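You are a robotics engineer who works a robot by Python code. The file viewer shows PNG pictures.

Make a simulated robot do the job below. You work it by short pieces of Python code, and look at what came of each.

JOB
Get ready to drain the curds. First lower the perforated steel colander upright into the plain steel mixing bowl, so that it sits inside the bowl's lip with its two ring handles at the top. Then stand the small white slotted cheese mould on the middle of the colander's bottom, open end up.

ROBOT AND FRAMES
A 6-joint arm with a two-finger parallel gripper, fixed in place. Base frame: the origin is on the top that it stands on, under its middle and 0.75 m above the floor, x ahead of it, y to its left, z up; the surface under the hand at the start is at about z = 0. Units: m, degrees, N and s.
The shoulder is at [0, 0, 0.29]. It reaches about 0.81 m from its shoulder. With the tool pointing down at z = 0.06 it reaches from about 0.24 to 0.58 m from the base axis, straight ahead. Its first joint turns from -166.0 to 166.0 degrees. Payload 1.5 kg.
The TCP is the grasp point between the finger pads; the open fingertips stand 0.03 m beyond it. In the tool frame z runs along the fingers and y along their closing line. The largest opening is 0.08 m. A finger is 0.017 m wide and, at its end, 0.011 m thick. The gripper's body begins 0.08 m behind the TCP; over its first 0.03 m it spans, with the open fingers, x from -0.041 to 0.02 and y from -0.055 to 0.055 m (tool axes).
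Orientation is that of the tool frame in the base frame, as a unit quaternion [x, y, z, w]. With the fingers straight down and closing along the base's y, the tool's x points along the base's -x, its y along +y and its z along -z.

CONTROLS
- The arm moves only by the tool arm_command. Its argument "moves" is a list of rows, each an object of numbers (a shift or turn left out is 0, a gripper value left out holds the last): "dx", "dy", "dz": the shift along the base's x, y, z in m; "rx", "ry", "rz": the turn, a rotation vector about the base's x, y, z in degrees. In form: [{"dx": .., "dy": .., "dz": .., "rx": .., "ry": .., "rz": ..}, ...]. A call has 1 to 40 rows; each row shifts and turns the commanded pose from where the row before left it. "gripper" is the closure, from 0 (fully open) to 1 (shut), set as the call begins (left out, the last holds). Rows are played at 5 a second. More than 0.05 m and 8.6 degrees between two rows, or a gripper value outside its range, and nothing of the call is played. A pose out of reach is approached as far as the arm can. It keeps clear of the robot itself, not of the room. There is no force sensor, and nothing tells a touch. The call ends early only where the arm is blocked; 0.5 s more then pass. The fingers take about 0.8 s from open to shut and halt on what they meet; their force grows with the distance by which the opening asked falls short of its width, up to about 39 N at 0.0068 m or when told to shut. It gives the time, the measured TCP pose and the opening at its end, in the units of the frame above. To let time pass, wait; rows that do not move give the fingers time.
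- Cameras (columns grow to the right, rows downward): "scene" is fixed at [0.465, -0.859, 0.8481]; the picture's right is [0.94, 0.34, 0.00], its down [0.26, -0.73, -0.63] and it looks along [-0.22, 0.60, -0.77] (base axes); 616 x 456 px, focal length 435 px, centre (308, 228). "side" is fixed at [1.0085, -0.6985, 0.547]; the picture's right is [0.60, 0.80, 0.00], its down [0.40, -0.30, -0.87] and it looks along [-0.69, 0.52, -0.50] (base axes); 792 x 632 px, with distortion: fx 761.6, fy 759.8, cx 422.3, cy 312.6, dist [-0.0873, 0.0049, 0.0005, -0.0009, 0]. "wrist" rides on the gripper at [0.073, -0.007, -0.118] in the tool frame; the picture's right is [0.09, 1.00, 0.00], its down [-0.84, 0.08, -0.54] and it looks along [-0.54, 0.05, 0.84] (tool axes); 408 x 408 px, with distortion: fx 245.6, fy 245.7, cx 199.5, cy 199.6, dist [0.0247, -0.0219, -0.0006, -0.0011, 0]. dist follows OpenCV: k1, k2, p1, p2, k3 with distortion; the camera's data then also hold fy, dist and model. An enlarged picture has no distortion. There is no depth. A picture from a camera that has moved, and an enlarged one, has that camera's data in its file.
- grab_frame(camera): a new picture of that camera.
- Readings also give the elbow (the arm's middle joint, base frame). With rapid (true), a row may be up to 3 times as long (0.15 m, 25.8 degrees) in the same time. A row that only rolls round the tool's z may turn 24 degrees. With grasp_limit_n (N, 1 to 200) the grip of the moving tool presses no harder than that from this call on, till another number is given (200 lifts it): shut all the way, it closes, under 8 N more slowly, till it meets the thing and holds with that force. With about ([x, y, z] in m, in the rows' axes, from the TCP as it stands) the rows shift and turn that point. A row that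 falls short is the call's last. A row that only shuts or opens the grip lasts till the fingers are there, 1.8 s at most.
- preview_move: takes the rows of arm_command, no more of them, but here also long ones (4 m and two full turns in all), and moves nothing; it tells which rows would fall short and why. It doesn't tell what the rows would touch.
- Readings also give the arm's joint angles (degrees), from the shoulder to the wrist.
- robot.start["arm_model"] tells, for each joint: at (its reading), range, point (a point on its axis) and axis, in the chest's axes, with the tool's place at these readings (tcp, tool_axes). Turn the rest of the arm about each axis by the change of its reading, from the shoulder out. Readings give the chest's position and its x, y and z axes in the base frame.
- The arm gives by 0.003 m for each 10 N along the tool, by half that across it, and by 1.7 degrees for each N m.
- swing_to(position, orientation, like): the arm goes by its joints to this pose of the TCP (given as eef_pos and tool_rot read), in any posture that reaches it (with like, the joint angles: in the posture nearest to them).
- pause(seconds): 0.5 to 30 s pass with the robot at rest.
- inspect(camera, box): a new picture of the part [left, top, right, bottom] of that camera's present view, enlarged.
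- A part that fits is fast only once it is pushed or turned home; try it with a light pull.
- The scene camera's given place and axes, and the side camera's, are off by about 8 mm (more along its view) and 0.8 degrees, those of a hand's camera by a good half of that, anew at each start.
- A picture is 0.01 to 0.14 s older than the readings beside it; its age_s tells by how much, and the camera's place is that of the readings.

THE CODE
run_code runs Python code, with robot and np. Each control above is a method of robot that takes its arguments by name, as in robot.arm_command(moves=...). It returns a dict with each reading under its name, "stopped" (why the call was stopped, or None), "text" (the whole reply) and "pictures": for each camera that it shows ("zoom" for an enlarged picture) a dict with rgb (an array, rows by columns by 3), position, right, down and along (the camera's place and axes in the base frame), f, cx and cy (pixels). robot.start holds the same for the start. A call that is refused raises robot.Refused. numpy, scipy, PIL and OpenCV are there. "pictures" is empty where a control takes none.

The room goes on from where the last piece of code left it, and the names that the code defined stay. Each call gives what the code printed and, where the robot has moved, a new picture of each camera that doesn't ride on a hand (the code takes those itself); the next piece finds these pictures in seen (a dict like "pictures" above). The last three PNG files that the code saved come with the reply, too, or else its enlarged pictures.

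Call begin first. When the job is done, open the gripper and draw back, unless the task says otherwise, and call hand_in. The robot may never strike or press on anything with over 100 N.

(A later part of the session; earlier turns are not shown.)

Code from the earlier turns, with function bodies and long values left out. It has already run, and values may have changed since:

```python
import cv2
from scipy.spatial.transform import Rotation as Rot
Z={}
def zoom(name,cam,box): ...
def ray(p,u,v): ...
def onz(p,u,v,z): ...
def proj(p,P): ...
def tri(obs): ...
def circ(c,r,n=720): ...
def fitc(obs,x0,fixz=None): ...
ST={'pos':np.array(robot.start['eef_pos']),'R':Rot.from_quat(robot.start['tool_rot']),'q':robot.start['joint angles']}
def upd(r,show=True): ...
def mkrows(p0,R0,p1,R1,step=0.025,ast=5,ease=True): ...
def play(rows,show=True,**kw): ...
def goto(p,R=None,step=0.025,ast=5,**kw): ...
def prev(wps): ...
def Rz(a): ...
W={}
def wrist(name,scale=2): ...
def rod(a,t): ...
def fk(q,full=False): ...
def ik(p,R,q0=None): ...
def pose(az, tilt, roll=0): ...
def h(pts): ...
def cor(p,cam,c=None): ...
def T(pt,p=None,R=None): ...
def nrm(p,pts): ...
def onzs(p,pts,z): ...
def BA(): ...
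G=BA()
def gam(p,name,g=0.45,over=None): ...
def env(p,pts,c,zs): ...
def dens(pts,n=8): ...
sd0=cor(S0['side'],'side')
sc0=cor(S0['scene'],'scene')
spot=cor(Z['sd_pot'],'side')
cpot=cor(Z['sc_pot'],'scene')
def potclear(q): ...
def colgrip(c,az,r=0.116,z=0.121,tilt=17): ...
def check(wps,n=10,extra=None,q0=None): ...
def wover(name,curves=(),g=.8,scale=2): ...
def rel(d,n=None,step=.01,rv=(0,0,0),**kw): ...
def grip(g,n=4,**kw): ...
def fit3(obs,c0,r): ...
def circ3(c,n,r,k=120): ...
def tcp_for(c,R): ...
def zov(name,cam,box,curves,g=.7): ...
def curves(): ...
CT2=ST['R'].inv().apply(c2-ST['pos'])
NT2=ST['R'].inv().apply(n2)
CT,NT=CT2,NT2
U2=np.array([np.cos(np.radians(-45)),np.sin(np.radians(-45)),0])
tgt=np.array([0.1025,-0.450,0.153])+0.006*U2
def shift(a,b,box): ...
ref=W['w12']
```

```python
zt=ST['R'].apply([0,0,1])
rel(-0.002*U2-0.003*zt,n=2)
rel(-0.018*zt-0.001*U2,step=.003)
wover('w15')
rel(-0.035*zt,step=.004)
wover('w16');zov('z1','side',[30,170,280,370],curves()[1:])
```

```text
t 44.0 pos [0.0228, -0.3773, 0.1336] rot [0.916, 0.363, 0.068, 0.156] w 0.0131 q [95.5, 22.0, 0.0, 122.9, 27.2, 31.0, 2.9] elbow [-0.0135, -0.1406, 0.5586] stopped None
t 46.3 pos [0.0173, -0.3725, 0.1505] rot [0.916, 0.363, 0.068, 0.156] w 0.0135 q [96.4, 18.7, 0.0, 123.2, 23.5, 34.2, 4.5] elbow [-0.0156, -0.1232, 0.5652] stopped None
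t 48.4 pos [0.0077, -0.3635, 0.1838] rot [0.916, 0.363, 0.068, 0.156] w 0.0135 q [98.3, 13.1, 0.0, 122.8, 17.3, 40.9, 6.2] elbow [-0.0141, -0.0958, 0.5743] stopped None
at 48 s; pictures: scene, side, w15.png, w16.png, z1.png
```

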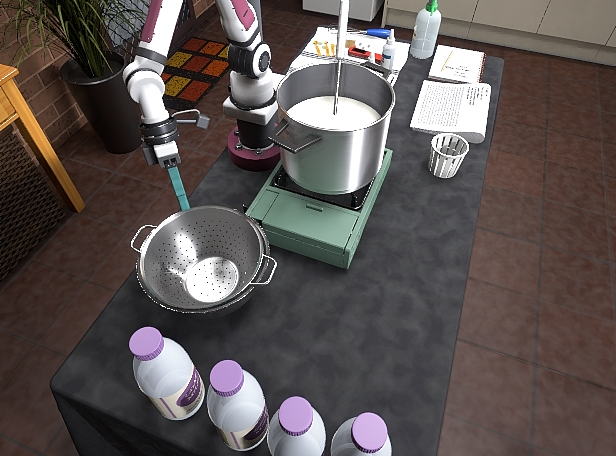

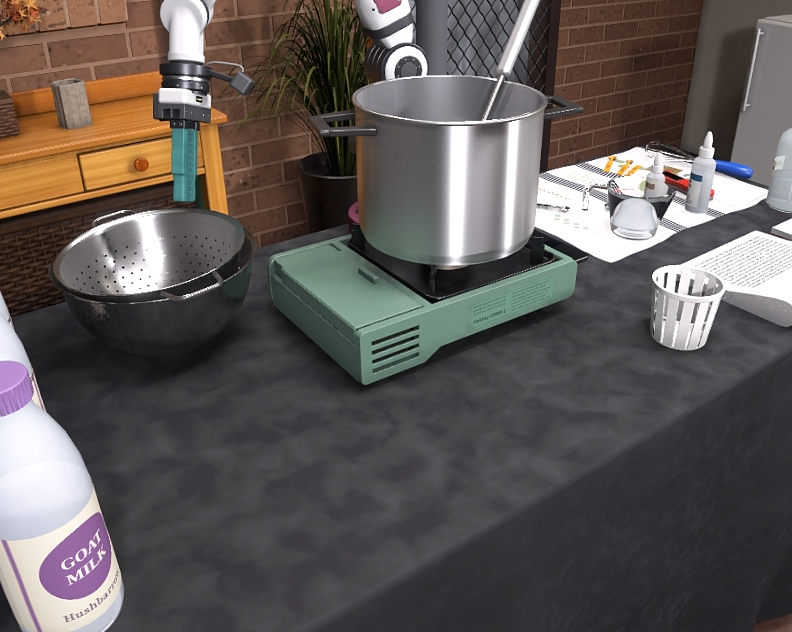

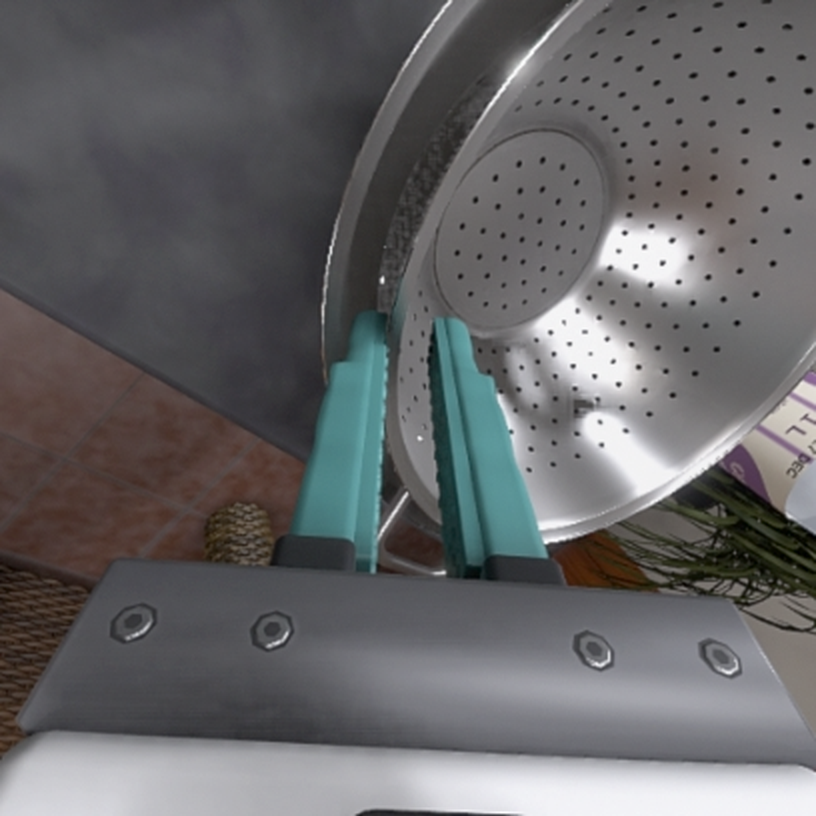

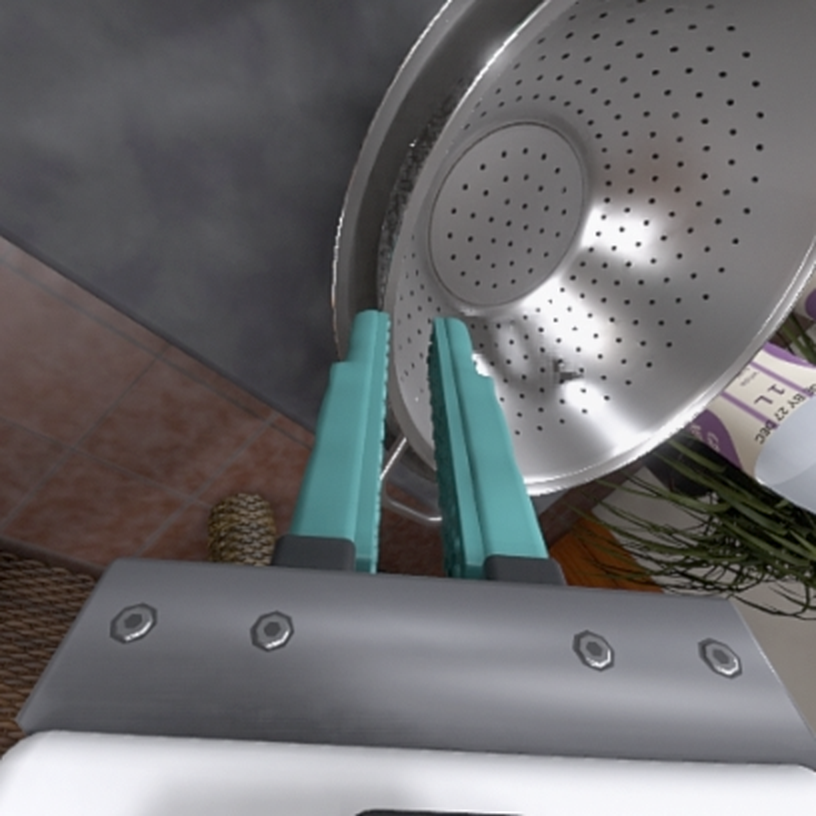

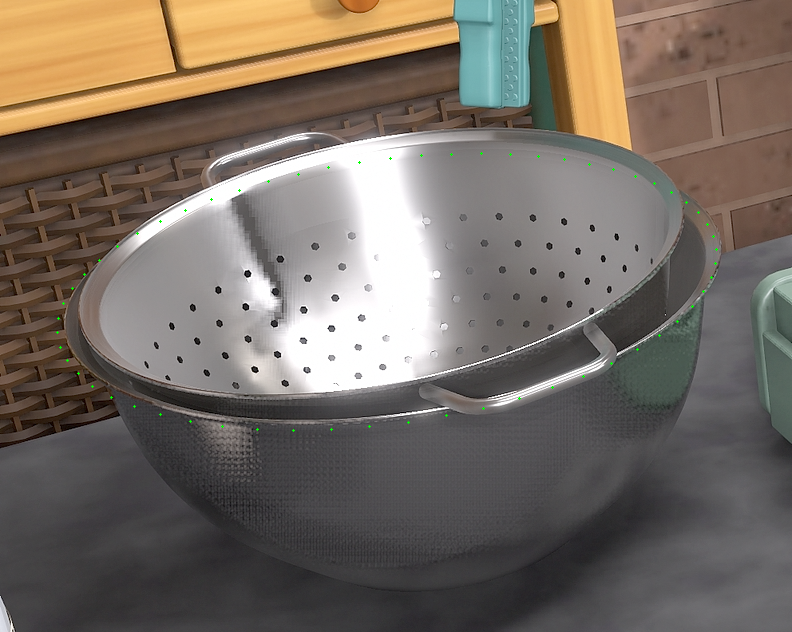

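```python
rel([0,0,.06],step=.015)
zov('z1','side',[30,170,280,370],[]);zov('z2','scene',[110,180,290,325],[])
wover('w17');
```

```text
t 49.6 pos [0.0093, -0.3617, 0.2448] rot [0.916, 0.363, 0.067, 0.156] w 0.0135 q [98.0, 6.3, 0.0, 117.1, 7.2, 54.3, 10.7] elbow [-0.0096, -0.0639, 0.583] stopped None
at 50 s; pictures: scene, side, z1.png, z2.png, w17.png
```

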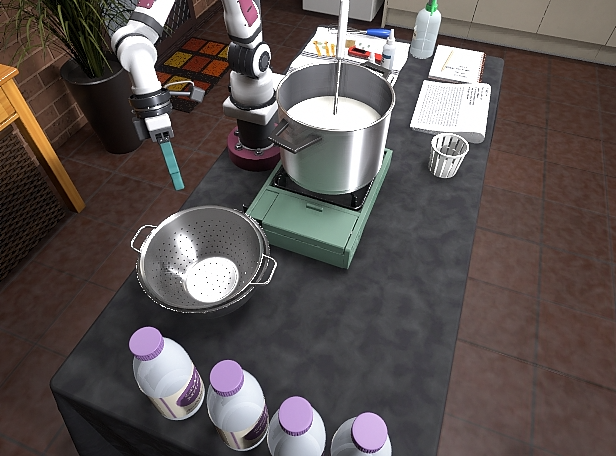

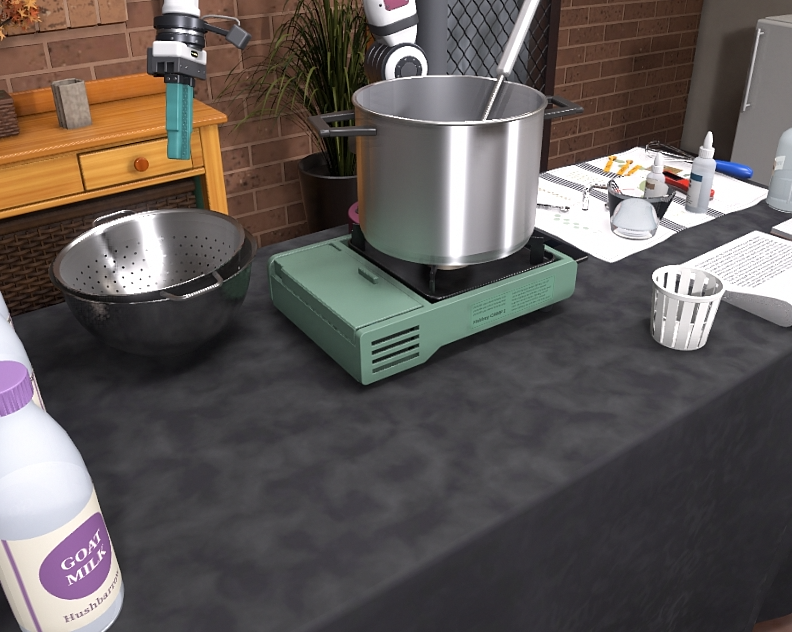

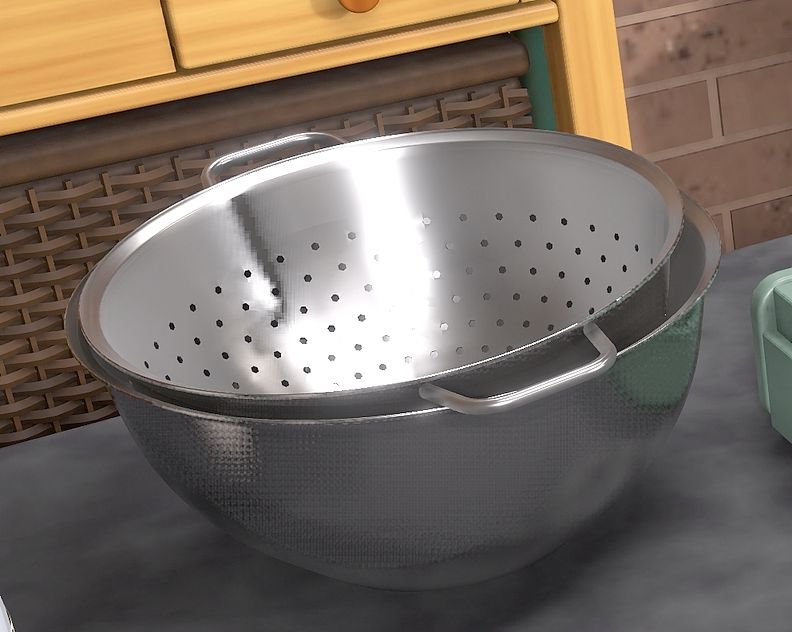

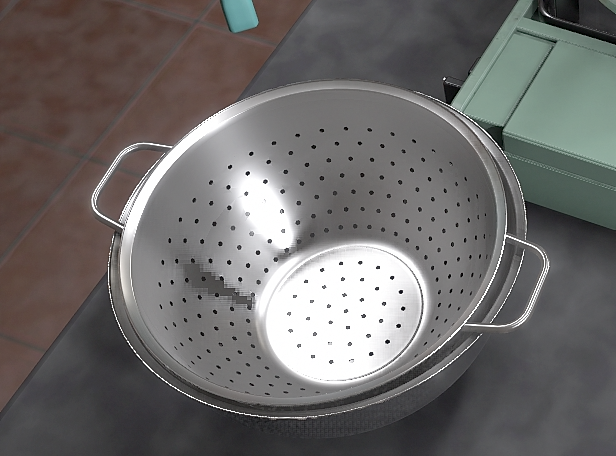

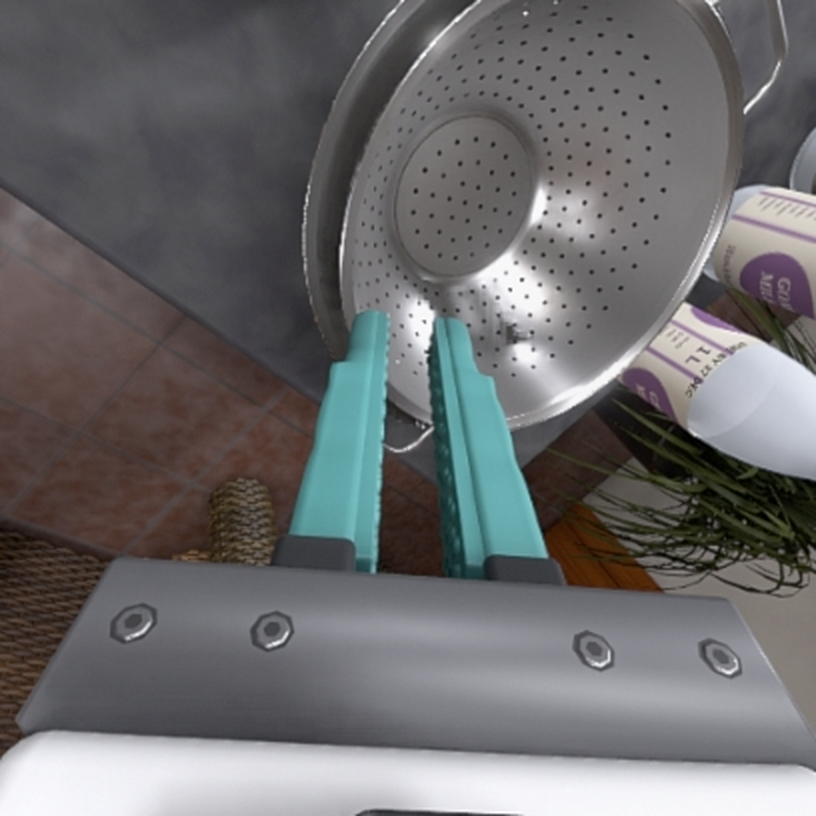

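```python
c3,n3=fit3([(cor(Z['z1'],'side'),[(78,310),(100,262),(160,209),(250,166),(370,136),(470,127),(570,133),(640,156),(684,205),(672,252),(620,298),(540,340),(430,379),(330,396),(230,396),(150,380),(95,347)]),
 (cor(Z['z2'],'scene'),[(119,255),(135,195),(180,137),(250,94),(330,80),(410,90),(470,125),(500,170),(507,225),(490,285),(440,348),(370,391),(290,406),(210,392),(150,343),(127,300)])],[.1,-.45,.135],.1195)
b3,nb=fit3([(cor(Z['z1'],'side'),[(64,325),(72,292),(700,207),(721,245),(705,290),(650,332),(420,414),(340,421),(240,418),(150,403),(85,368)]),
 (cor(Z['z2'],'scene'),[(107,270),(120,325),(160,374),(220,408),(290,418),(360,407),(430,375),(505,297),(526,215),(510,160),(113,235)])],[.1,-.45,.12],.1298)
print('high side az',np.degrees(np.arctan2(-n3[1],-n3[0])))
```

```text
centre [ 0.0997 -0.4507  0.1345] normal [ 0.0074 -0.0608  0.9981] tilt 3.5 maxres 0.0024
centre [ 0.0979 -0.446   0.1225] normal [-7.0e-04 -4.7e-03  1.0e+00] tilt 0.3 maxres 0.0018
high side az 96.97289674239931
at 50 s; pictures: none, as the robot has not moved
```

```python
hi=np.array([-n3[0],-n3[1],0]);hi/=np.linalg.norm(hi)
pp=c3+0.116*hi;pp[2]=c3[2]+0.116*np.sin(np.radians(3.5));print(pp)
Rp=pose(-10,0)
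wps=[([0.03,-0.36,0.25],pose(-70,0)),([pp[0],pp[1],0.25],Rp),([pp[0],pp[1],pp[2]+.03+.006],Rp)]
check(wps)
goto(*wps[0],ast=7,gripper=1.0);goto(*wps[1],ast=7);goto(*wps[2],step=.012)
zov('z1','side',[30,170,280,370],[(circ3(c3,n3,.1195,60),(255,0,0))]);wover('w18',[(circ3(c3,n3,.1195,60),(255,0,0))]);
```

```text
[ 0.08565198 -0.33560775  0.14156756]
[ 0.03 -0.36  0.25] [ 85.2  13.3   0.  103.5 -20.8  74.5 -36.1] err 0.0 dq 4.9 clear [0.125 0.289 0.255 0.211 0.181] 
[ 0.086 -0.336  0.25 ] [ 75.7  10.6   0.  107.  -20.4  73.4 -86.1] err 0.0 dq 5.1 clear [0.125 0.279 0.221 0.167 0.128] 
[ 0.086 -0.336  0.178] [ 75.7  17.3   0.  114.5 -15.   56.3 -80.7] err 0.0 dq 1.8 clear [0.122 0.25  0.165 0.128 0.121] 
t 52.5 pos [0.0302, -0.3628, 0.2489] rot [0.574, 0.819, 0.003, 0.001] w 0.0 q [85.5, 13.9, 0.0, 103.0, -20.4, 74.7, -36.4] elbow [0.0096, -0.1018, 0.5725] stopped None
t 55.3 pos [0.0845, -0.3348, 0.2504] rot [0.089, 0.996, -0.002, -0.003] w 0.0 q [75.5, 10.3, 0.0, 107.5, -20.8, 73.0, -85.4] elbow [0.0212, -0.0799, 0.5779] stopped None
t 57.6 pos [0.0853, -0.3346, 0.1765] rot [0.088, 0.996, 0.0, 0.0] w 0.0 q [75.8, 17.2, 0.0, 114.8, -14.8, 55.9, -80.5] elbow [0.0301, -0.1126, 0.568] stopped None
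at 58 s; pictures: scene, side, z1.png, w18.png
```

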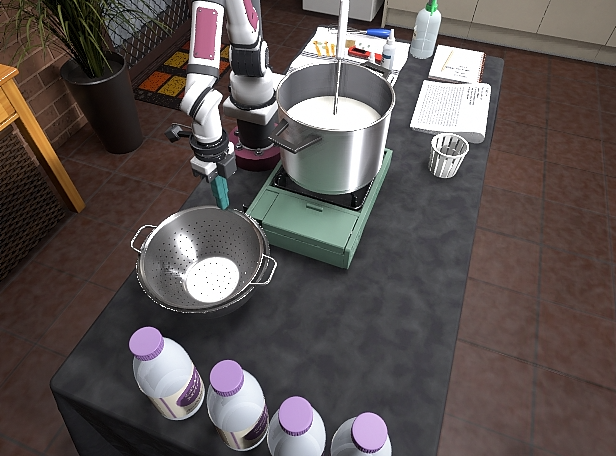

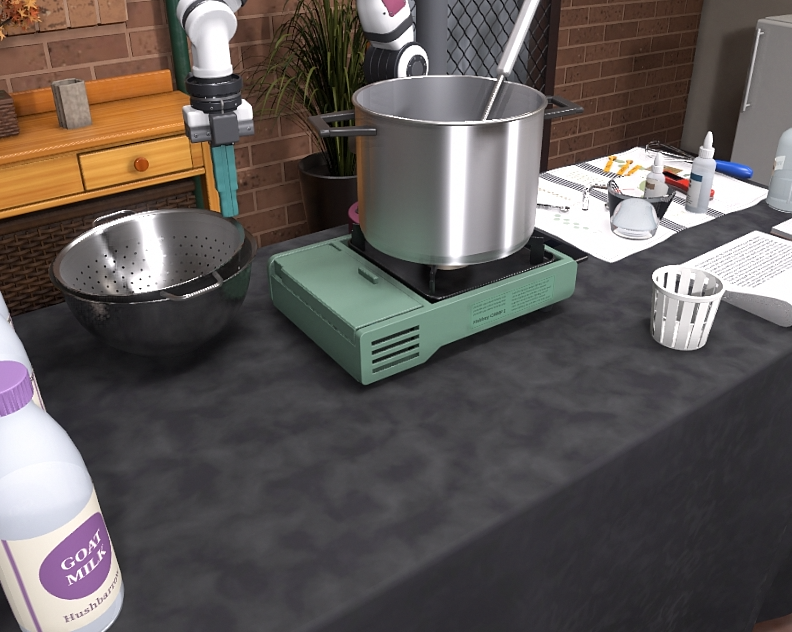

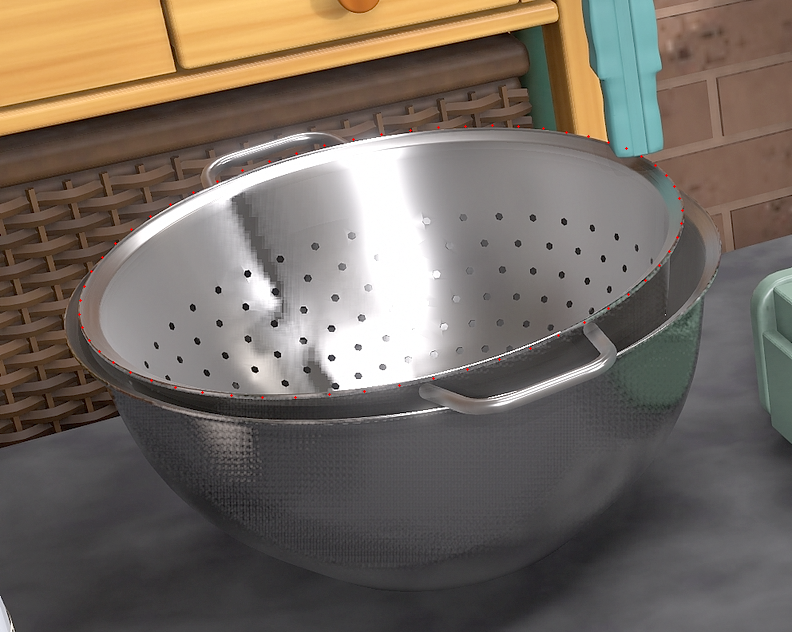

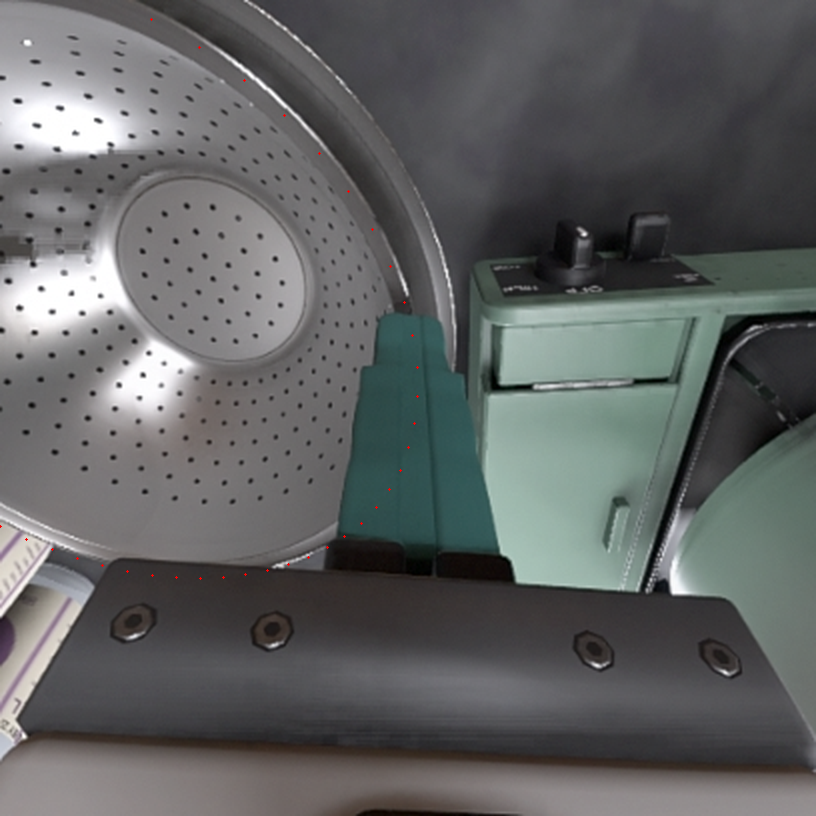

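```python
rel([0,0,-.005],n=3)
rel([0,0.002,-.007],n=6)
lvl=[(circ([b3[0],b3[1],0.134],.1195,60),(255,0,0)),(circ(b3,.1298,60),(0,255,0))]
zov('z1','side',[30,170,280,370],lvl);zov('z2','scene',[110,180,290,325],lvl)
```

```text
t 58.6 pos [0.0852, -0.3345, 0.1728] rot [0.09, 0.996, 0.0, 0.001] w 0.0 q [75.8, 17.8, 0.0, 115.1, -14.4, 54.9, -80.1] elbow [0.0295, -0.1191, 0.5682] stopped None
t 60.2 pos [0.0853, -0.333, 0.1655] rot [0.09, 0.996, 0.001, 0.001] w 0.0 q [75.7, 18.4, 0.0, 116.1, -13.9, 53.2, -79.7] elbow [0.0322, -0.116, 0.5645] stopped None
at 60 s; pictures: scene, side, z1.png, z2.png
```

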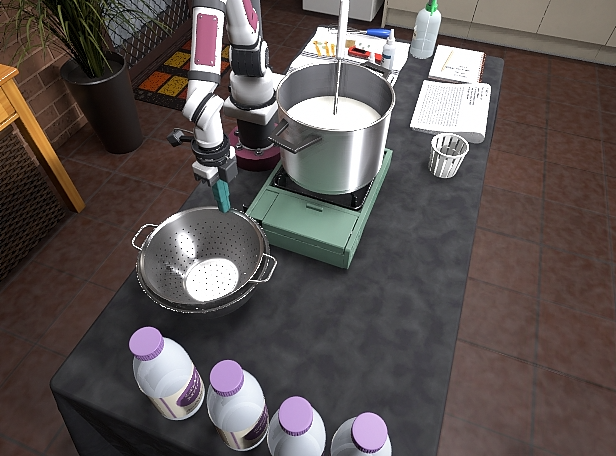

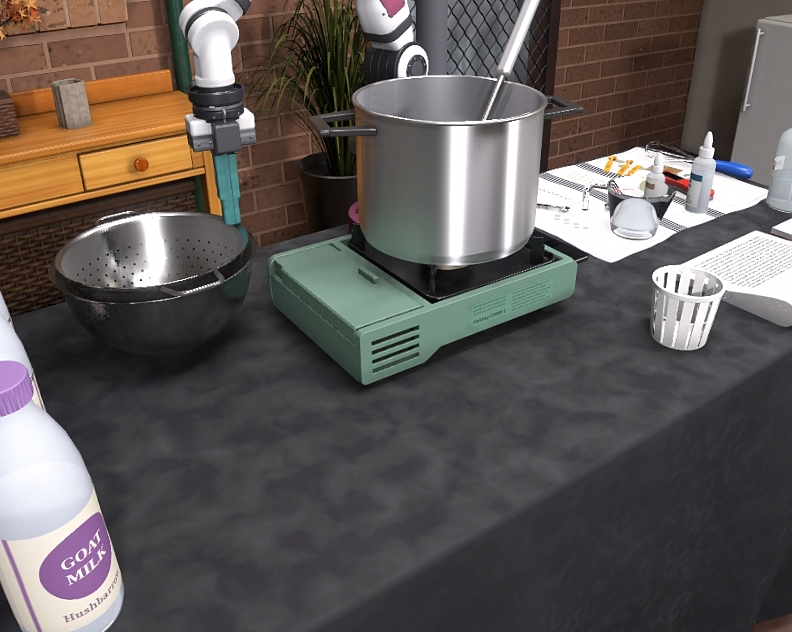

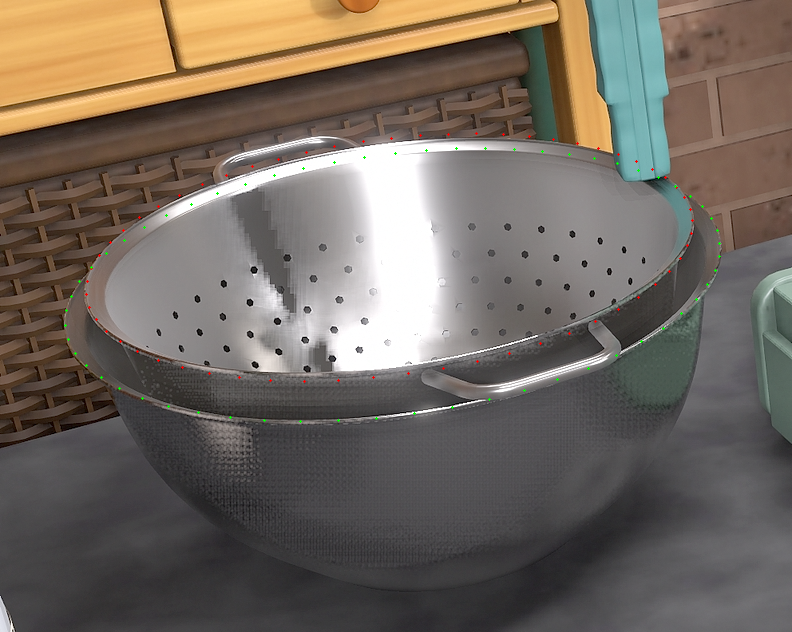

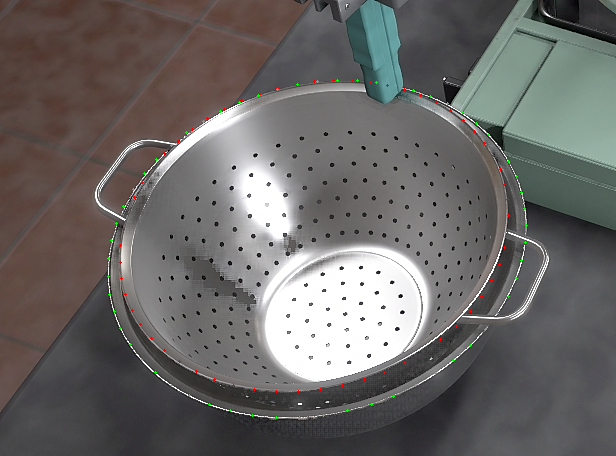

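```python
rel([0,0,.008],n=5)
rel([0,0,.05],step=.015)
zov('z1','side',[30,170,280,370],lvl);zov('z2','scene',[110,180,290,325],lvl)
```

```text
t 61.6 pos [0.0857, -0.3339, 0.174] rot [0.089, 0.996, -0.001, 0.001] w 0.0 q [75.6, 17.5, 0.0, 115.5, -14.4, 54.7, -80.0] elbow [0.028, -0.116, 0.5649] stopped None
t 62.8 pos [0.0849, -0.3344, 0.2231] rot [0.089, 0.996, -0.001, 0.001] w 0.0 q [75.6, 12.3, 0.0, 110.9, -18.1, 66.4, -83.6] elbow [0.0211, -0.0898, 0.5778] stopped None
at 63 s; pictures: scene, side, z1.png, z2.png
```

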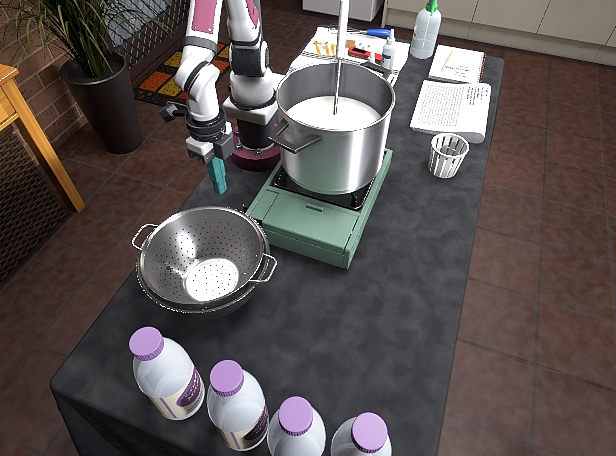

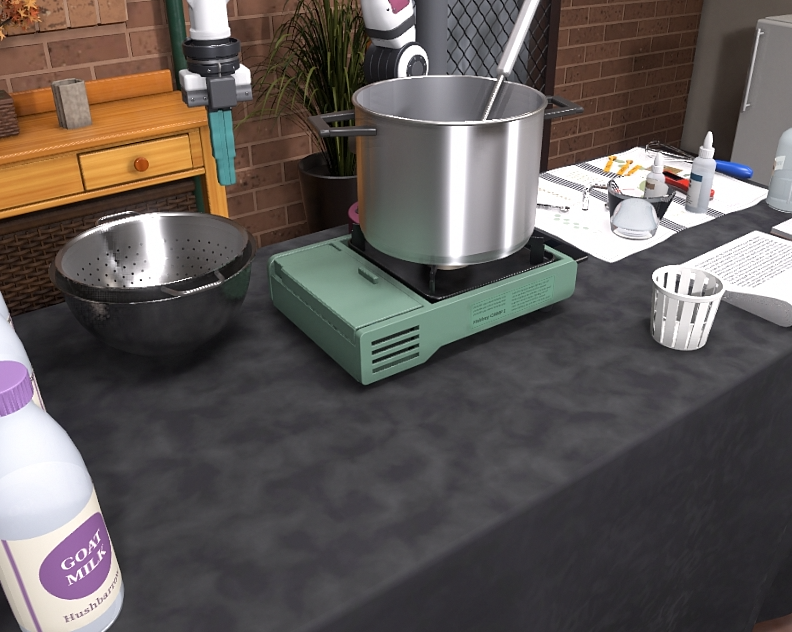

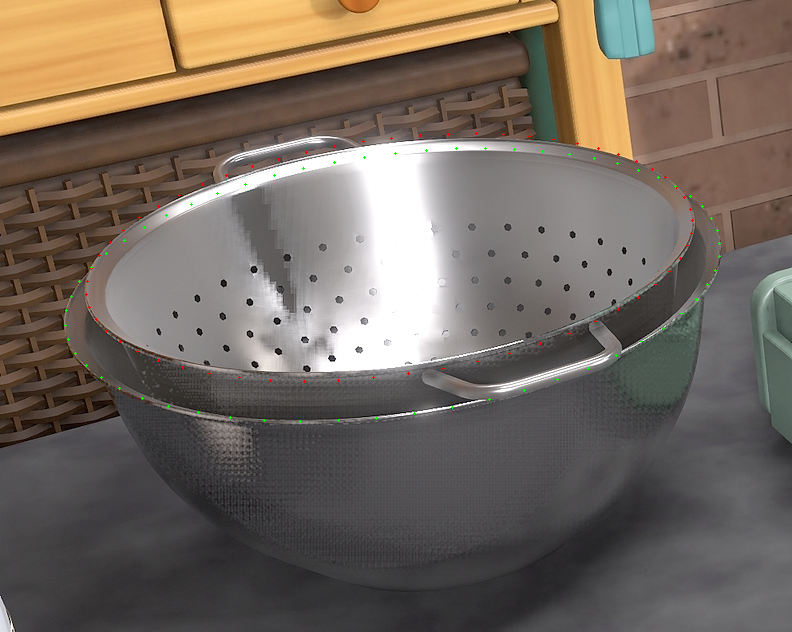

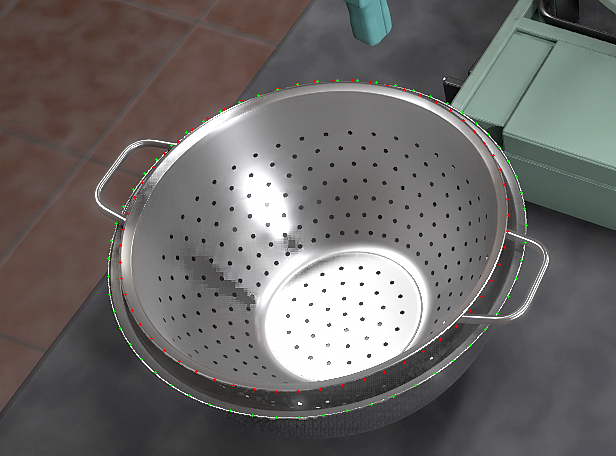

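```python
def plane(p,a,b):
    o,d1=ray(p,*a);_,d2=ray(p,*b);n=np.cross(d1,d2);return n/np.linalg.norm(n)
LD=np.cross(plane(spot,(470,275),(581,0)),plane(cpot,(384,248),(405,0)));LD/=np.linalg.norm(LD);LD*=np.sign(LD[2])
L0=np.array([0.2099,0.0376,0.3121]);print(LD)
for s in (0.1,.12,.15,.2,.25): print(s,(L0+s*LD).round(3),proj(sd0,L0+s*LD).round(),proj(sc0,L0+s*LD).round())
LL=0.25
def ladclear(q):
    p,M,pts=fk(q,True)
    chain=[pts[1],pts[3],pts[4],pts[5],pts[6],p-0.08*M[:,2],p+0.03*M[:,2]]
    S=np.vstack([np.linspace(a,b,15) for a,b in zip(chain[:-1],chain[1:])]+[np.linspace(p-0.13*M[:,2],p-0.13*M[:,2]+0.1*M[:,0],15)])
    ob=L0+np.outer(np.linspace(0,LL,25),LD)
    return np.linalg.norm(S[:,None]-ob[None],axis=2).min(1).reshape(7,15).min(1).round(3)
w0=W['w0'];Rc=w0['R'].inv().apply(np.array([w0['right'],w0['down'],w0['along']]));pc_=w0['R'].inv().apply(w0['position']-w0['tcp'])
def camat(p,R):
    d=dict(w0);d['position']=p+R.apply(pc_);d['right'],d['down'],d['along']=R.apply(Rc);return d
res=[]
for p in ([0.2,-0.25,0.5],[0.25,-0.2,0.5],[0.3,-0.2,0.48],[0.35,-0.15,0.48]):
  for az in (60,80,100,120):
    for tilt in (15,25,35):
        R=pose(az,tilt);q,e=ik(np.array(p),R,[45,10,0,60,0,100,-120])
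        if e<1e-3:
            uv=proj(camat(np.array(p),R),[L0+.12*LD,L0+.25*LD])
            print(p,az,tilt,q,uv.round().ravel(),potclear(q).min(),ladclear(q).min())
```

```text
[-0.15459893  0.5707452   0.80644224]
0.1 [0.194 0.095 0.393] [[529.   8.]] [[344.   9.]]
0.12 [0.191 0.106 0.409] [[534.  -5.]] [[344.  -1.]]
0.15 [0.187 0.123 0.433] [[542. -23.]] [[346. -16.]]
0.2 [0.179 0.152 0.473] [[554. -55.]] [[348. -42.]]
0.25 [0.171 0.18  0.514] [[567. -86.]] [[350. -69.]]
[0.3, -0.2, 0.48] 60 15 [  42.8   17.8    0.    50.4  -47.4  152.  -159.9] [358. 272. 405. 365.] 0.115 0.198
[0.3, -0.2, 0.48] 60 25 [  48.2   18.6    0.    52.2  -38.7  153.7 -163.2] [355. 245. 388. 328.] 0.115 0.201
[0.3, -0.2, 0.48] 60 35 [  53.    19.6    0.    55.2  -30.6  155.4 -166.5] [354. 219. 377. 295.] 0.116 0.204
[0.35, -0.15, 0.48] 60 15 [  32.    20.4    0.    46.4  -44.1  148.3 -146.1] [404. 248. 459. 353.] 0.111 0.189
[0.35, -0.15, 0.48] 60 25 [  37.6   19.3    0.    51.2  -30.2  143.8 -145.1] [402. 225. 441. 323.] 0.113 0.194
[0.35, -0.15, 0.48] 60 35 [  42.6   18.7    0.    56.5  -18.1  140.7 -146. ] [403. 203. 428. 295.] 0.114 0.198
at 63 s; pictures: none, as the robot has not moved
```

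```python
LL=0.32
hfar=tri([(spot,690,250),(cpot,506,156)]);hfar2=tri([(spot,628,223),(cpot,447,136)]);print(hfar,hfar2)
POT=np.vstack([circ([*G['pot'][:2],z],G['pot'][3],120) for z in (.3,.25,.2,.15,.1)]+[np.linspace([.16,-.24,.29],[.22,-.256,.29],8),np.linspace(hfar[0],hfar2[0],8)])
def allclear(q):
    p,M,pts=fk(q,True)
    chain=[pts[1],pts[3],pts[4],pts[5],pts[6],p-0.08*M[:,2],p+0.03*M[:,2]]
    S=np.vstack([np.linspace(a,b,15) for a,b in zip(chain[:-1],chain[1:])]+[np.linspace(p-0.13*M[:,2],p-0.13*M[:,2]+0.1*M[:,0],15)])
    return np.linalg.norm(S[:,None]-POT[None],axis=2).min(1).reshape(7,15).min(1).round(3)
potclear=allclear
def pol(r,az,z): return np.array([r*np.cos(np.radians(az)),r*np.sin(np.radians(az)),z])
MAZ=10;MT=8
def mgrip(c,az,z=0.079,r=0.0445): 
    return np.array([c[0],c[1],z])-pol(r,az,0),pose(az,MT,-90)
pm,Rm=mgrip(G['m'],MAZ)
wps=[(pol(.42,-76,.32),pose(-76,MT,-90))]+[(pol(.49,a,.32),pose(a,MT,-90)) for a in (-60,-45,-30,-15,0)]+[(pm+[0,0,.2],Rm),(pm+[0,0,.08],Rm),(pm,Rm)]
check(wps,n=5,extra=ladclear);
```

```text
(array([0.3252355 , 0.08013984, 0.27980755]), [0.0012, 0.0012]) (array([0.25513278, 0.09811691, 0.27828431]), [0.0019, 0.0019])
[ 0.102 -0.408  0.32 ] [  76.    15.4    0.    86.3  -24.    83.3 -114. ] err 0.0 dq 6.4 clear [0.123 0.275 0.217 0.167 0.133 0.13  0.152] [0.213 0.304 0.354 0.41  0.404 0.404 0.406]
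[ 0.245 -0.424  0.32 ] [  60.    30.4    0.    63.7  -27.8   93.1 -117.9] err 0.0 dq 6.2 clear [0.109 0.237 0.263 0.235 0.19  0.168 0.218] [0.205 0.304 0.368 0.465 0.453 0.452 0.46 ]
[ 0.346 -0.346  0.32 ] [  45.    30.4    0.    63.7  -27.8   93.1 -117.9] err 0.0 dq 3.0 clear [0.102 0.233 0.253 0.223 0.176 0.152 0.206] [0.193 0.27  0.327 0.42  0.407 0.405 0.414]
[ 0.424 -0.245  0.32 ] [  30.    30.3    0.    63.8  -27.8   93.1 -117.9] err 0.0 dq 3.1 clear [0.098 0.235 0.249 0.2   0.148 0.122 0.181] [0.176 0.234 0.284 0.372 0.355 0.353 0.364]
[ 0.473 -0.127  0.32 ] [  15.    30.3    0.    63.8  -27.8   93.1 -117.9] err 0.0 dq 3.1 clear [0.097 0.238 0.248 0.193 0.138 0.109 0.173] [0.157 0.196 0.239 0.332 0.312 0.309 0.323]
[0.49 0.   0.32] [   0.    30.3    0.    63.8  -27.8   93.1 -117.9] err 0.0 dq 3.1 clear [0.098 0.234 0.249 0.195 0.141 0.113 0.175] [0.135 0.158 0.192 0.299 0.285 0.281 0.294]
[0.464 0.115 0.279] [ -14.2   28.     0.    75.9  -23.6   80.6 -108.6] err 0.0 dq 3.6 clear [0.102 0.237 0.235 0.195 0.153 0.139 0.158] [0.121 0.124 0.137 0.252 0.252 0.255 0.252]
[0.464 0.115 0.159] [ -14.2   35.5    0.    89.   -15.5   55.4 -100. ] err 0.0 dq 5.5 clear [0.098 0.192 0.148 0.126 0.125 0.132 0.116] [0.097 0.105 0.121 0.236 0.244 0.254 0.245]
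[0.464 0.115 0.079] [-14.2  44.3   0.   91.9 -11.8  41.6 -95.8] err 0.0 dq 3.0 clear [0.086 0.146 0.096 0.114 0.121 0.144 0.116] [0.071 0.09  0.12  0.234 0.244 0.27  0.249]
at 63 s; pictures: none, as the robot has not moved
```

```python
for az in (10,30,45,60,80):
    p,R=mgrip(G['m'],az);q,e=ik(p,R,[-14,44,0,92,-12,42,-96]);print(az,p.round(3),q,e,allclear(q),ladclear(q))
def path(wps,step=.025,ast=5,**kw):
    p,R=ST['pos'],ST['R'];P=[np.array(p)];Rs=[R]
    for a,b in wps: P.append(np.array(a,float));Rs.append(b)
    L=[max(np.linalg.norm(P[i+1]-P[i])/step,np.degrees((Rs[i+1]*Rs[i].inv()).magnitude())/ast,1e-6) for i in range(len(wps))]
    S=np.r_[0,np.cumsum(L)];n=int(np.ceil(S[-1]))
    w=np.array([.25,.5,.75]+[1]*max(n-3,0)+[.75,.5,.25]);s=np.cumsum(w)/w.sum()*S[-1]
    rows=[];lp,lR=P[0],Rs[0]
    for t in s:
        i=min(np.searchsorted(S,t,side='left')-1,len(L)-1);i=max(i,0);f=(t-S[i])/L[i]
        pp_=P[i]+f*(P[i+1]-P[i]);RR=Rot.from_rotvec((Rs[i+1]*Rs[i].inv()).as_rotvec()*f)*Rs[i]
        d=pp_-lp;rv=(RR*lR.inv()).as_rotvec(degrees=True);lp,lR=pp_,RR
        rows.append(dict(dx=d[0],dy=d[1],dz=d[2],rx=rv[0],ry=rv[1],rz=rv[2]))
    return play(rows,**kw)
path(wps[:6],step=.028,gripper=0.5)
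wover('w19',[(circ(G['m'][:3],G['m'][3],40),(255,0,0))]);
```

```text
10 [0.464 0.115 0.079] [-14.2  44.3   0.   91.9 -11.8  41.6 -95.8] 0.0 [0.086 0.146 0.096 0.114 0.13  0.162 0.116] [0.071 0.09  0.121 0.235 0.257 0.297 0.267]
30 [0.469 0.101 0.079] [ -10.8   44.8    0.    90.9   -6.7   42.8 -123.6] 0.0 [0.083 0.141 0.099 0.118 0.134 0.154 0.144] [0.077 0.101 0.13  0.237 0.258 0.299 0.27 ]
45 [0.476 0.091 0.079] [  -8.6   46.2    0.    88.    -4.6   46.1 -143.9] 0.0 [0.079 0.137 0.102 0.13  0.144 0.154 0.148] [0.079 0.106 0.139 0.246 0.266 0.304 0.277]
60 [0.485 0.084 0.079] [  -6.9   48.4    0.    83.4   -4.2   51.  -163. ] 0.0 [0.074 0.131 0.102 0.141 0.151 0.159 0.153] [0.077 0.108 0.147 0.261 0.278 0.313 0.288]
80 [0.5   0.079 0.079] [  -9.    50.2    0.    79.8  -11.7   52.5 -172. ] 0.0276 [0.073 0.129 0.11  0.154 0.165 0.171 0.167] [0.068 0.1   0.147 0.271 0.288 0.323 0.298]
t 69.6 pos [0.4898, 0.0008, 0.3198] rot [0.706, -0.705, 0.048, -0.048] w 0.0402 q [-0.1, 30.4, 0.0, 63.9, -28.0, 93.2, -117.8] elbow [0.1791, -0.0003, 0.5353] stopped None
at 70 s; pictures: scene, side, w19.png
```

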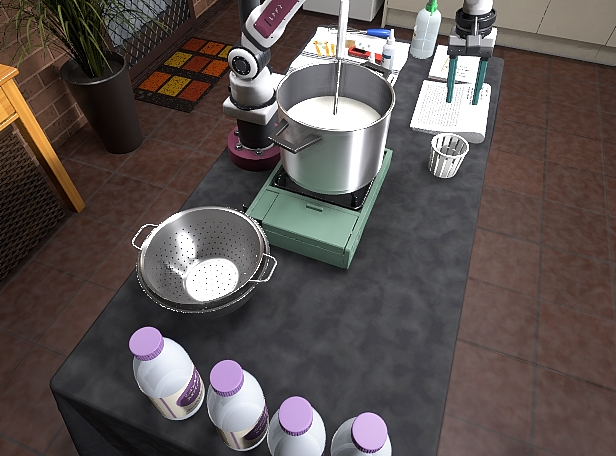

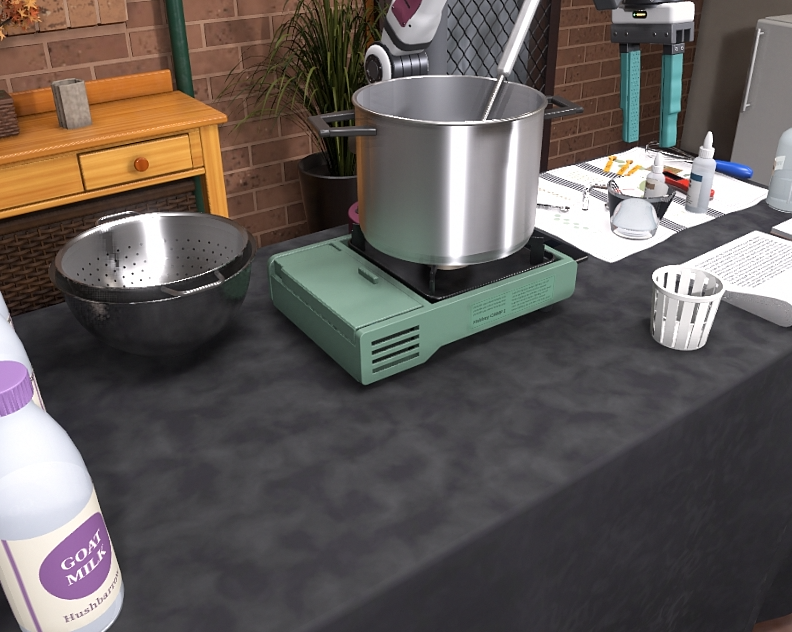

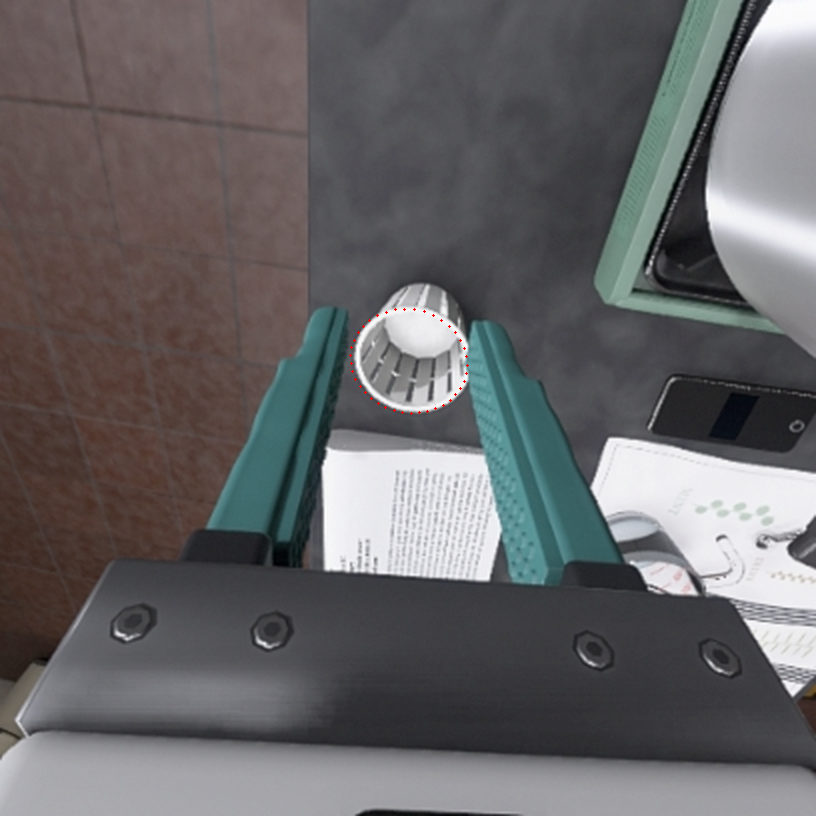

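```python
MAZ=30
pm,Rm=mgrip(G['m'],MAZ);zt=Rm.apply([0,0,1])
wps=[(pm+[0,0,.17],Rm),(pm-0.055*zt,Rm)]
check(wps,n=5,extra=ladclear)
path(wps,step=.018)
mc=[(circ(G['m'][:3],G['m'][3],40),(255,0,0)),(circ([*G['m'][:2],0],.0389,30),(0,255,0))]
wover('w20',mc,g=1.3);zov('z1','side',[580,170,780,365],mc,1);zov('z2','scene',[180,0,500,200],mc,1)
```

```text
[0.469 0.101 0.249] [ -10.8   29.8    0.    79.1  -18.    74.8 -131.2] err 0.0 dq 4.3 clear [0.101 0.234 0.21  0.176 0.144 0.139 0.162] [0.12  0.129 0.144 0.254 0.254 0.257 0.254]
[0.462 0.097 0.133] [ -10.5   37.4    0.    91.6   -9.5   50.7 -125.4] err 0.0 dq 5.2 clear [0.094 0.177 0.128 0.118 0.119 0.132 0.123] [0.098 0.112 0.13  0.232 0.24  0.254 0.245]
t 73.4 pos [0.4627, 0.0972, 0.1329] rot [0.864, -0.499, 0.034, -0.058] w 0.0402 q [-10.7, 37.7, 0.0, 91.3, -9.8, 50.8, -125.2] elbow [0.202, 0.0379, 0.5105] stopped None
at 73 s; pictures: scene, side, w20.png, z1.png, z2.png
```

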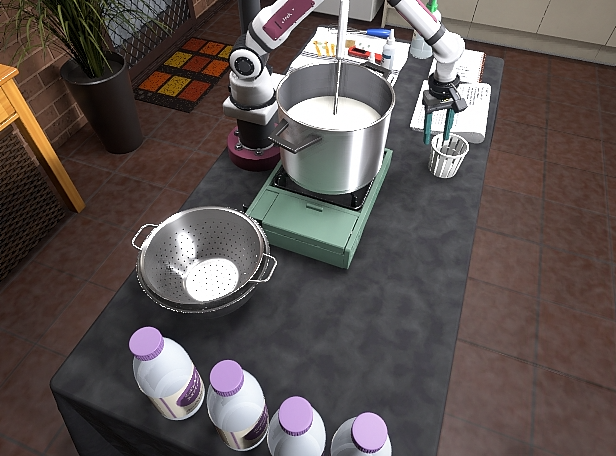

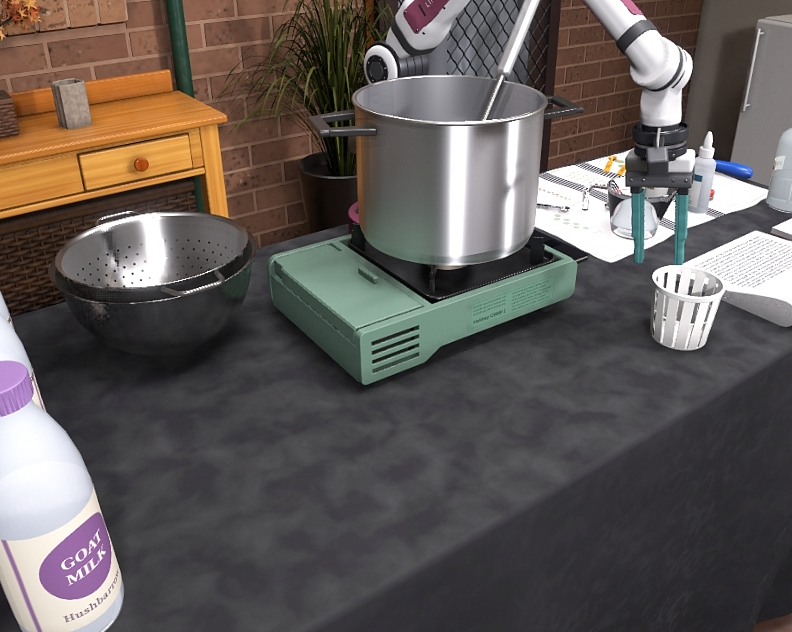

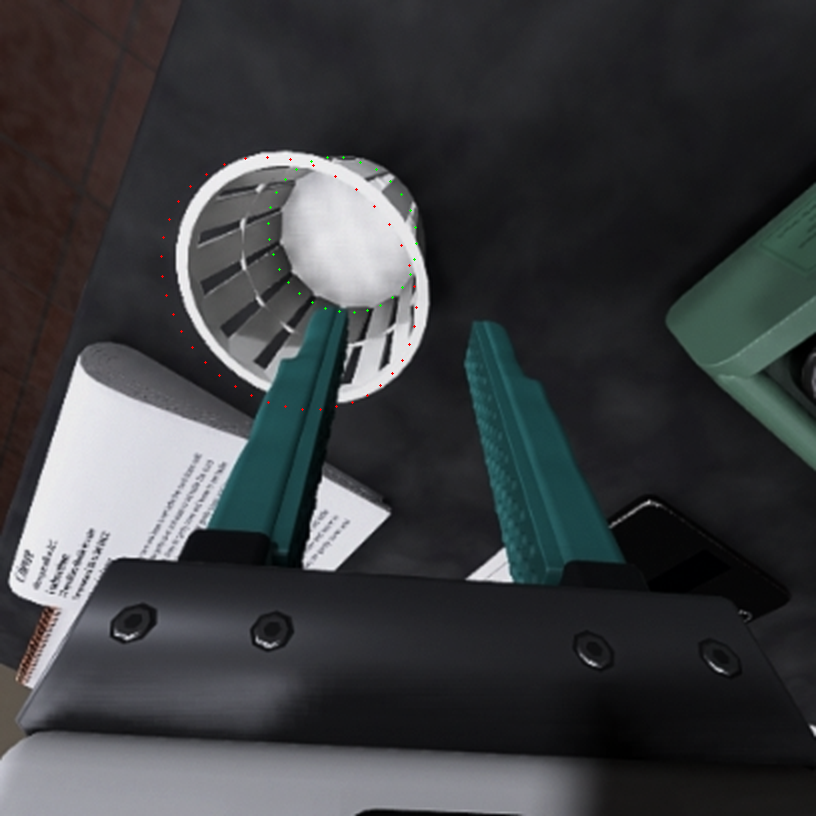

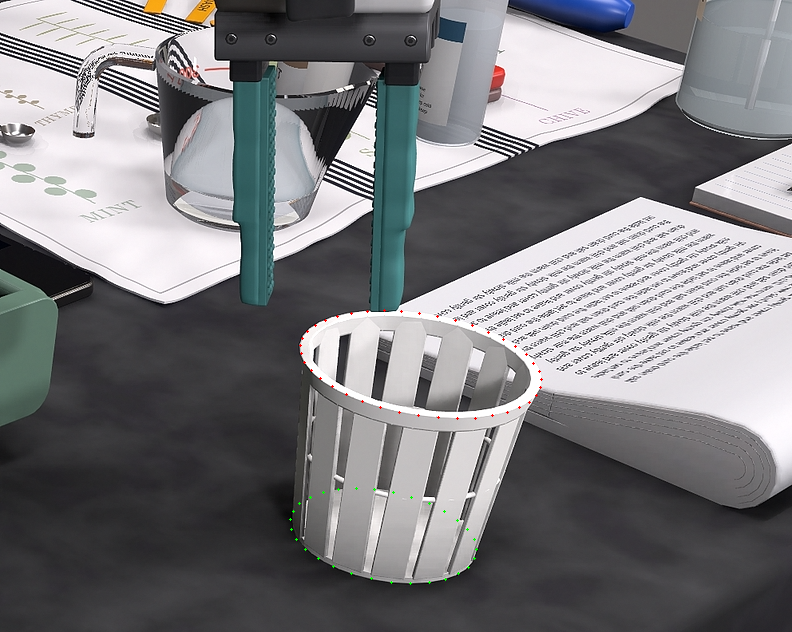

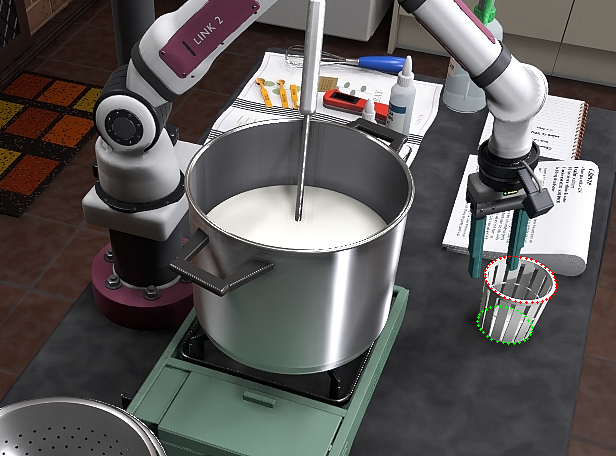

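```python
m_w20=h([(176,255),(185,208),(215,172),(270,152),(320,156),(370,184),(410,232),(429,295),(420,350),(385,390),(345,402),(265,392),(220,355),(190,310)])
m_w19=h([(355,358),(367,325),(400,308),(440,314),(466,345),(460,392),(420,412),(380,402)])
w20=cor(W['w20'],'wrist');w19=cor(W['w19'],'wrist')
print(fitc([(w20,m_w20),(w19,m_w19)],[.5,.12,.08,.048]))
for z in (.08,.083,.086):print(z,fitc([(w20,m_w20)],[.5,.12,.08,.048],z),fitc([(w19,m_w19)],[.5,.12,.08,.048],z))
mm=fitc([(w20,m_w20)],[.5,.12,.08,.048],.083)[0]
pm,Rm=mgrip(mm,MAZ,z=0.078,r=mm[3]-0.0035)
print(pm)
goto(pm-0.04*zt,Rm,step=.008)
goto(pm,Rm,step=.008)
wover('w21',[(circ([*mm[:2],.083],mm[3],40),(255,0,0)),(ST['pos'],(0,255,0))],g=1.2);zov('z1','side',[600,220,760,365],[],1)
```

```text
(array([0.504 , 0.119 , 0.0848, 0.0476]), np.float64(0.0033))
0.08 (array([0.5041, 0.12  , 0.08  , 0.0487]), np.float64(0.0012)) (array([0.5046, 0.124 , 0.08  , 0.0486]), np.float64(0.001))
0.083 (array([ 0.5039,  0.1184, -0.4426,  0.0479]), np.float64(0.0012)) (array([0.5045, 0.1223, 0.0719, 0.0482]), np.float64(0.001))
0.086 (array([ 0.5037,  0.1169, -0.4426,  0.047 ]), np.float64(0.0012)) (array([0.5043, 0.1207, 0.08  , 0.0478]), np.float64(0.001))
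[0.46544847 0.0962     0.078     ]
t 74.8 pos [0.461, 0.0934, 0.1178] rot [0.864, -0.498, 0.034, -0.066] w 0.0402 q [-9.9, 38.7, 0.0, 93.2, -7.4, 46.9, -125.9] elbow [0.2076, 0.034, 0.505] stopped None
t 76.8 pos [0.4658, 0.0944, 0.0788] rot [0.864, -0.499, 0.034, -0.057] w 0.0402 q [-10.4, 44.3, 0.0, 92.1, -6.7, 42.3, -123.9] elbow [0.2296, 0.0415, 0.4844] stopped None
at 77 s; pictures: scene, side, w21.png, z1.png
```

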